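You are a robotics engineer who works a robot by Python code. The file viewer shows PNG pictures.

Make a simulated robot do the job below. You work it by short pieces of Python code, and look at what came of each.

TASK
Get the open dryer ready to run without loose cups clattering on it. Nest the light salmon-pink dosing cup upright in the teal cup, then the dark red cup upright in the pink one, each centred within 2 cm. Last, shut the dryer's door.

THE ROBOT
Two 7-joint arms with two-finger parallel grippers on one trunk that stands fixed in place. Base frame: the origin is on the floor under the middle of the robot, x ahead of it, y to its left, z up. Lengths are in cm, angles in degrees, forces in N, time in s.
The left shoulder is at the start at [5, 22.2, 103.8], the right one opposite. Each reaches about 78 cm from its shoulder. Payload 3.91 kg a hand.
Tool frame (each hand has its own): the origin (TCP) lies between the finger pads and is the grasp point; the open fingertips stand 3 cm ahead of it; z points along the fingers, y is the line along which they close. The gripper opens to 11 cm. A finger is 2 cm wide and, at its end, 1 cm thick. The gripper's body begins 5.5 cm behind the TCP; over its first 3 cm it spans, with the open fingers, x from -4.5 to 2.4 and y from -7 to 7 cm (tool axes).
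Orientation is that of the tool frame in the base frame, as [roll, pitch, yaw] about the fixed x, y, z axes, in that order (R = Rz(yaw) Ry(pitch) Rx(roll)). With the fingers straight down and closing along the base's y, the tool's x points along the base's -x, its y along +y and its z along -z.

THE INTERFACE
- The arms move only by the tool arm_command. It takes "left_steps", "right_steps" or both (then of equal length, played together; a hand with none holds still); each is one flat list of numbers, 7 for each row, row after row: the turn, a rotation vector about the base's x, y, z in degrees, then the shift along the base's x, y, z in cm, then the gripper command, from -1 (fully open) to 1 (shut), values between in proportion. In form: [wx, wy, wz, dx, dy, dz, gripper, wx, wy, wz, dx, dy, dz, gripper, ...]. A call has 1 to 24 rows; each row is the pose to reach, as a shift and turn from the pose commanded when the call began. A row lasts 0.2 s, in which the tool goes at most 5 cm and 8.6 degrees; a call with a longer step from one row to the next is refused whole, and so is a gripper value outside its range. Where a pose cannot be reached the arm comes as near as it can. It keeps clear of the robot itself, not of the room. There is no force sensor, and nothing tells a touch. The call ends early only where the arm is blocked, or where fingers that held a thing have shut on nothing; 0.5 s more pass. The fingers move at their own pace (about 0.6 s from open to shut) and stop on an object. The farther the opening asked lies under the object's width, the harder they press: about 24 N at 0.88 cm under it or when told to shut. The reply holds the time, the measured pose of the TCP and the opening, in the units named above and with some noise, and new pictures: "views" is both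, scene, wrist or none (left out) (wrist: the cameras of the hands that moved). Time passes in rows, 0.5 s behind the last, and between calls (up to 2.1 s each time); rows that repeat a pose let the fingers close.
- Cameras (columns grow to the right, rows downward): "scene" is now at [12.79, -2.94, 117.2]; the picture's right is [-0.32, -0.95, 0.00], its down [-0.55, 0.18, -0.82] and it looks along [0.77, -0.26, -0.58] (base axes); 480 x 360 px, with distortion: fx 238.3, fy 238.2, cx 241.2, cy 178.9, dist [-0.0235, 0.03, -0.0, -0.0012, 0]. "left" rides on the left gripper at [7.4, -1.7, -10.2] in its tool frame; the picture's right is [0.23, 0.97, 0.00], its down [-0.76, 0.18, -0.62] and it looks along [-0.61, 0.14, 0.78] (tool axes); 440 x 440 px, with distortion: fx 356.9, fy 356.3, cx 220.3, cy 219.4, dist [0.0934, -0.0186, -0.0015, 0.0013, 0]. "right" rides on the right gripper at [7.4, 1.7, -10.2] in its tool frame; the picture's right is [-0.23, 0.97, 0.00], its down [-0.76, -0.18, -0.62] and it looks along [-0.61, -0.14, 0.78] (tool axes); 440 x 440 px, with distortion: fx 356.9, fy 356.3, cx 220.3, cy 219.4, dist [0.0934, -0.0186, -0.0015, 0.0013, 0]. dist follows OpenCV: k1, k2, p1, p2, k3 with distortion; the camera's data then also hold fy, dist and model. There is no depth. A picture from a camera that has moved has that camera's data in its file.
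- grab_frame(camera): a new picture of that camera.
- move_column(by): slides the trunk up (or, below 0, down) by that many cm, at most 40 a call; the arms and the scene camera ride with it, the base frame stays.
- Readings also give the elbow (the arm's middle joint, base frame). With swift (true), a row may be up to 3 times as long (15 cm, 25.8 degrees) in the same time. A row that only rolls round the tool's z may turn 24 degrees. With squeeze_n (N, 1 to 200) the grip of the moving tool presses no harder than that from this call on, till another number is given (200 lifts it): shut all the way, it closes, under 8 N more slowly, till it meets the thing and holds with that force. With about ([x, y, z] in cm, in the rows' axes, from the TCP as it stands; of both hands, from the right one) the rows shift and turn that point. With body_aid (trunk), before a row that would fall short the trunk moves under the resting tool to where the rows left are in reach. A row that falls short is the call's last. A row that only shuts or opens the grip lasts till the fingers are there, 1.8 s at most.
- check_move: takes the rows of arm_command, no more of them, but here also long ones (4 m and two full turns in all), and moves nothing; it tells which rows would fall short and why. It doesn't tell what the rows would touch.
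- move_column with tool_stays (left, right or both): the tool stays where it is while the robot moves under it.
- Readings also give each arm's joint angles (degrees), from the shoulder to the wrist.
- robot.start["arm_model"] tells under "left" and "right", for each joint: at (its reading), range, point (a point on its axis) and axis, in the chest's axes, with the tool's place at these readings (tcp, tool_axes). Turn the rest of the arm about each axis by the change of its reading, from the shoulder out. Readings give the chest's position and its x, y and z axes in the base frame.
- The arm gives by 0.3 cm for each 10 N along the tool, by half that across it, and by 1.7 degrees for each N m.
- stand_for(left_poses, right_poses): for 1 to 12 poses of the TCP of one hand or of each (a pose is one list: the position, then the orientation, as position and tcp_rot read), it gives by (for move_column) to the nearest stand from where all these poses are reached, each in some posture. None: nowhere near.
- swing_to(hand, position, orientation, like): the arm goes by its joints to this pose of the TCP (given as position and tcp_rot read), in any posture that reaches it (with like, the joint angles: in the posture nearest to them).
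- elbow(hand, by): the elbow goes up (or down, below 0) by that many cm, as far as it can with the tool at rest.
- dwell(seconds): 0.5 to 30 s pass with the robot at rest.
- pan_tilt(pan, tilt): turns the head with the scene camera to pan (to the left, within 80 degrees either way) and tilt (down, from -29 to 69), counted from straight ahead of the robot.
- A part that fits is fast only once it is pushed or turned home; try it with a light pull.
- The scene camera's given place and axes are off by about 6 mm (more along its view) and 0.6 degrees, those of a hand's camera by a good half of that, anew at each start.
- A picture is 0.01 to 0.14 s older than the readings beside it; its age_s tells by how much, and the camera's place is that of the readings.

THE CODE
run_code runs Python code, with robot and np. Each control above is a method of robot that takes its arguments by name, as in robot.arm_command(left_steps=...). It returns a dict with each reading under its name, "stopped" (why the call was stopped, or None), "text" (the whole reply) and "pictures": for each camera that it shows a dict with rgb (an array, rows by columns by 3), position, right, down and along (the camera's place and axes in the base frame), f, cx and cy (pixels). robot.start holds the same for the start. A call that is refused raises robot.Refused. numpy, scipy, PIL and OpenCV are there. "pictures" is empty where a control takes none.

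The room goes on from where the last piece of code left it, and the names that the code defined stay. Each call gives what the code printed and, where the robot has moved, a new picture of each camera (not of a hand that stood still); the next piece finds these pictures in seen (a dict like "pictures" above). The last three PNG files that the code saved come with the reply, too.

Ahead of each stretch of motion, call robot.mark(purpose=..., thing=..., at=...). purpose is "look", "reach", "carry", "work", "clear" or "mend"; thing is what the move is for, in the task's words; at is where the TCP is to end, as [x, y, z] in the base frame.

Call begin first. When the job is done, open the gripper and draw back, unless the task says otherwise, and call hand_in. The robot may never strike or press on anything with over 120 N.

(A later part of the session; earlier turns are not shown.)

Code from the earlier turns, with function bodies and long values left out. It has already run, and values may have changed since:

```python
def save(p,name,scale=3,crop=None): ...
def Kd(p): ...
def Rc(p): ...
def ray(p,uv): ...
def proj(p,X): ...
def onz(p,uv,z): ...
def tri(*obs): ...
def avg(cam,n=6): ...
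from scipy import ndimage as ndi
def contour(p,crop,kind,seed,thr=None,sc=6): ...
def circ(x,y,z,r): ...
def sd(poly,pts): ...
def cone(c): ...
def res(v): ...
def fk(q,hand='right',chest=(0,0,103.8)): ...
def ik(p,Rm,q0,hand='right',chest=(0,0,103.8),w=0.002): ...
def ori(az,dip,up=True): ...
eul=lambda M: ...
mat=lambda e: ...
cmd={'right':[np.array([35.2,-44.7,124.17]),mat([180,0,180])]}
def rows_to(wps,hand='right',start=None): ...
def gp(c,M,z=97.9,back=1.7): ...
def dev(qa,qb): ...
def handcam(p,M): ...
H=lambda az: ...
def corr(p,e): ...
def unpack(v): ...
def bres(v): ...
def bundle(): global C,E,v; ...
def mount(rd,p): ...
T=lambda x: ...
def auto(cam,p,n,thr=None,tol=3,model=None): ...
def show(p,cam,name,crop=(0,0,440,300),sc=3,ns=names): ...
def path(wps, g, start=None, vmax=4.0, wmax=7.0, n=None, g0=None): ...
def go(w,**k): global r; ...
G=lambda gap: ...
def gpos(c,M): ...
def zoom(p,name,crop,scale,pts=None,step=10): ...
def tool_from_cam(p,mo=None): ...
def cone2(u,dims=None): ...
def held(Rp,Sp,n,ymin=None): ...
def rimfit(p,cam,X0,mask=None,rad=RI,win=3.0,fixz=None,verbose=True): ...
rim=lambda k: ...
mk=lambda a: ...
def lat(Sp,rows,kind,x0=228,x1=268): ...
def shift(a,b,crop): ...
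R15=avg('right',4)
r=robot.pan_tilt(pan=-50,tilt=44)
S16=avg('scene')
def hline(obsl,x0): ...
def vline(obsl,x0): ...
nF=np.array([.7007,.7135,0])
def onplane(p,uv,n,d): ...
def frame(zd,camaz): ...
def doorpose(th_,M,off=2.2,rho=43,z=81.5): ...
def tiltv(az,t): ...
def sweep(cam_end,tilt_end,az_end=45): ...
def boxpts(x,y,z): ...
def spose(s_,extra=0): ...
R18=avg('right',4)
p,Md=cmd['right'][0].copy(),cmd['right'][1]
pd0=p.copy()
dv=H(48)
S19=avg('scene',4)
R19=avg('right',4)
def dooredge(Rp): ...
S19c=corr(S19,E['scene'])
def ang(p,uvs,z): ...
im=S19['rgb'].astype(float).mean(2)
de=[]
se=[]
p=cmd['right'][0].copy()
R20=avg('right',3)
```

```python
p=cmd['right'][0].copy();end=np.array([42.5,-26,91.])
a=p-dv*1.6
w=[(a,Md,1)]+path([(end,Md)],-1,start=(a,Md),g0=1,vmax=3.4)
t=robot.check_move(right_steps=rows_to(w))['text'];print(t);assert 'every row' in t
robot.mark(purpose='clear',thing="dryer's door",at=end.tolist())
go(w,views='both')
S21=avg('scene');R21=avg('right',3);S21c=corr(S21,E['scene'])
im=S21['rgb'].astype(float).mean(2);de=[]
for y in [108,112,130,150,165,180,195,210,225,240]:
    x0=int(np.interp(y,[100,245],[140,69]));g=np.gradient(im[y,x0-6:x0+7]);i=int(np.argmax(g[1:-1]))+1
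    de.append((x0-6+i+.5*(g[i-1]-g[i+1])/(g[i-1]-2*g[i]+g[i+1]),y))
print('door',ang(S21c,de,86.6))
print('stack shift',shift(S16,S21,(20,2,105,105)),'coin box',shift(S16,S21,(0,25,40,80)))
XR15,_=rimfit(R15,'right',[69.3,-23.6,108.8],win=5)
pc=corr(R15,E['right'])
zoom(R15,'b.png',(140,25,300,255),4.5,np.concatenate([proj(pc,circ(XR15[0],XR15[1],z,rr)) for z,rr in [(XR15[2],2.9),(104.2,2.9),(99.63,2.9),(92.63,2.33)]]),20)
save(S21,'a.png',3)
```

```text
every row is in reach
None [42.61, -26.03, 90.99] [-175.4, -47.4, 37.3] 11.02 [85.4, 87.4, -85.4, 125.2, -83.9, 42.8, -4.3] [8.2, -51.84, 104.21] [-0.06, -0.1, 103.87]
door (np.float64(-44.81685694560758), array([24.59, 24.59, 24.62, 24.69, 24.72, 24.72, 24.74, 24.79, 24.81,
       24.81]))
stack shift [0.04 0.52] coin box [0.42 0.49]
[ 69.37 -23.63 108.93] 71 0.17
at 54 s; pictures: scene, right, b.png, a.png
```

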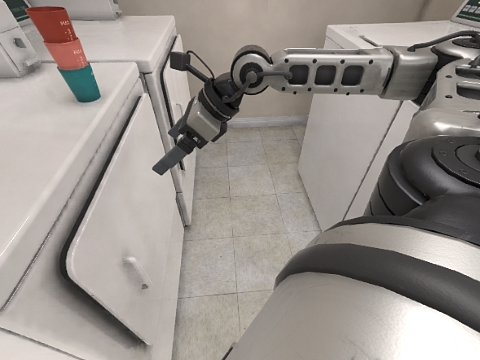

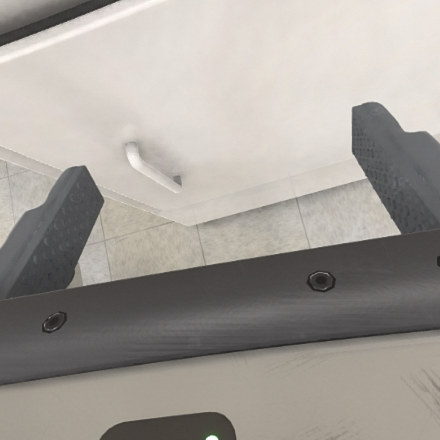

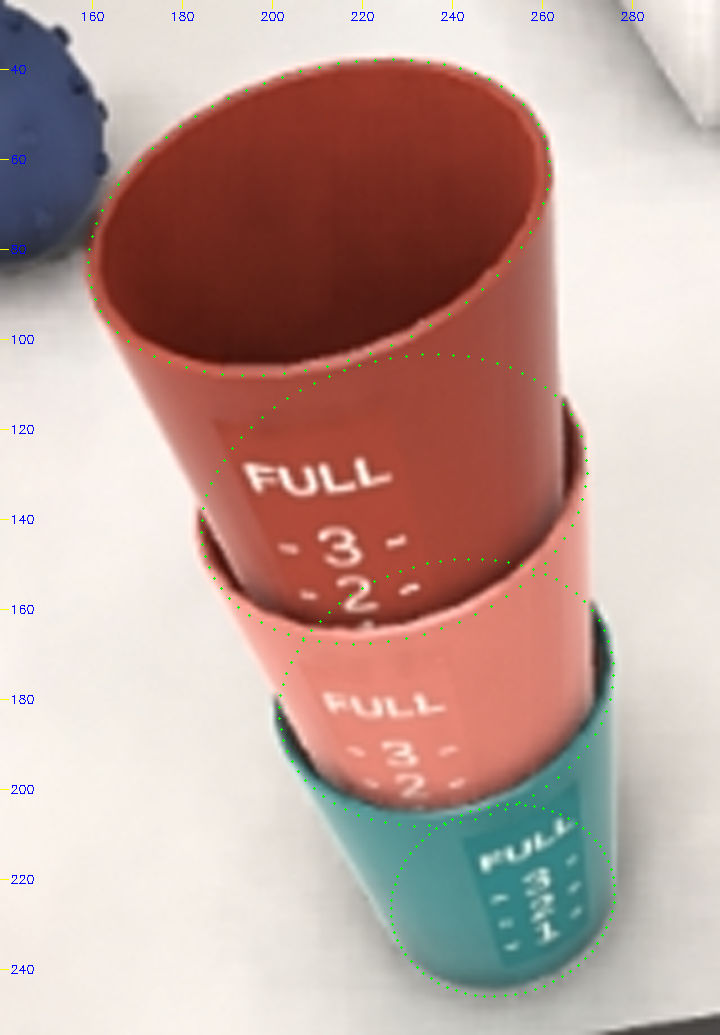

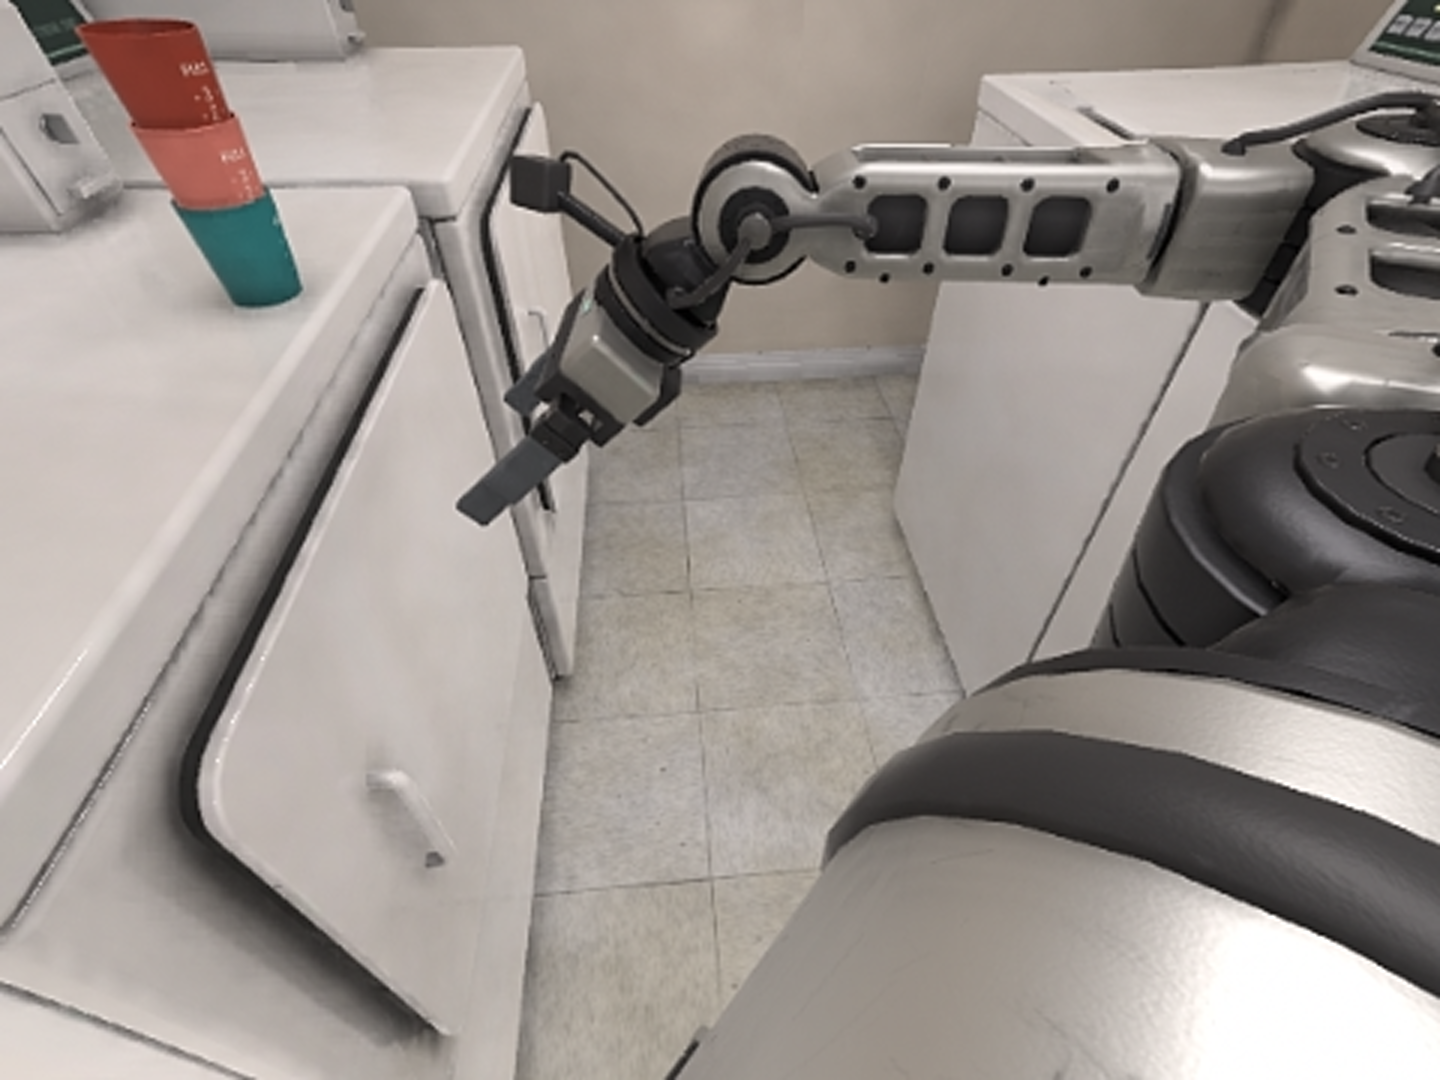

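Request:
hand_in()

```text
Handed in.
```

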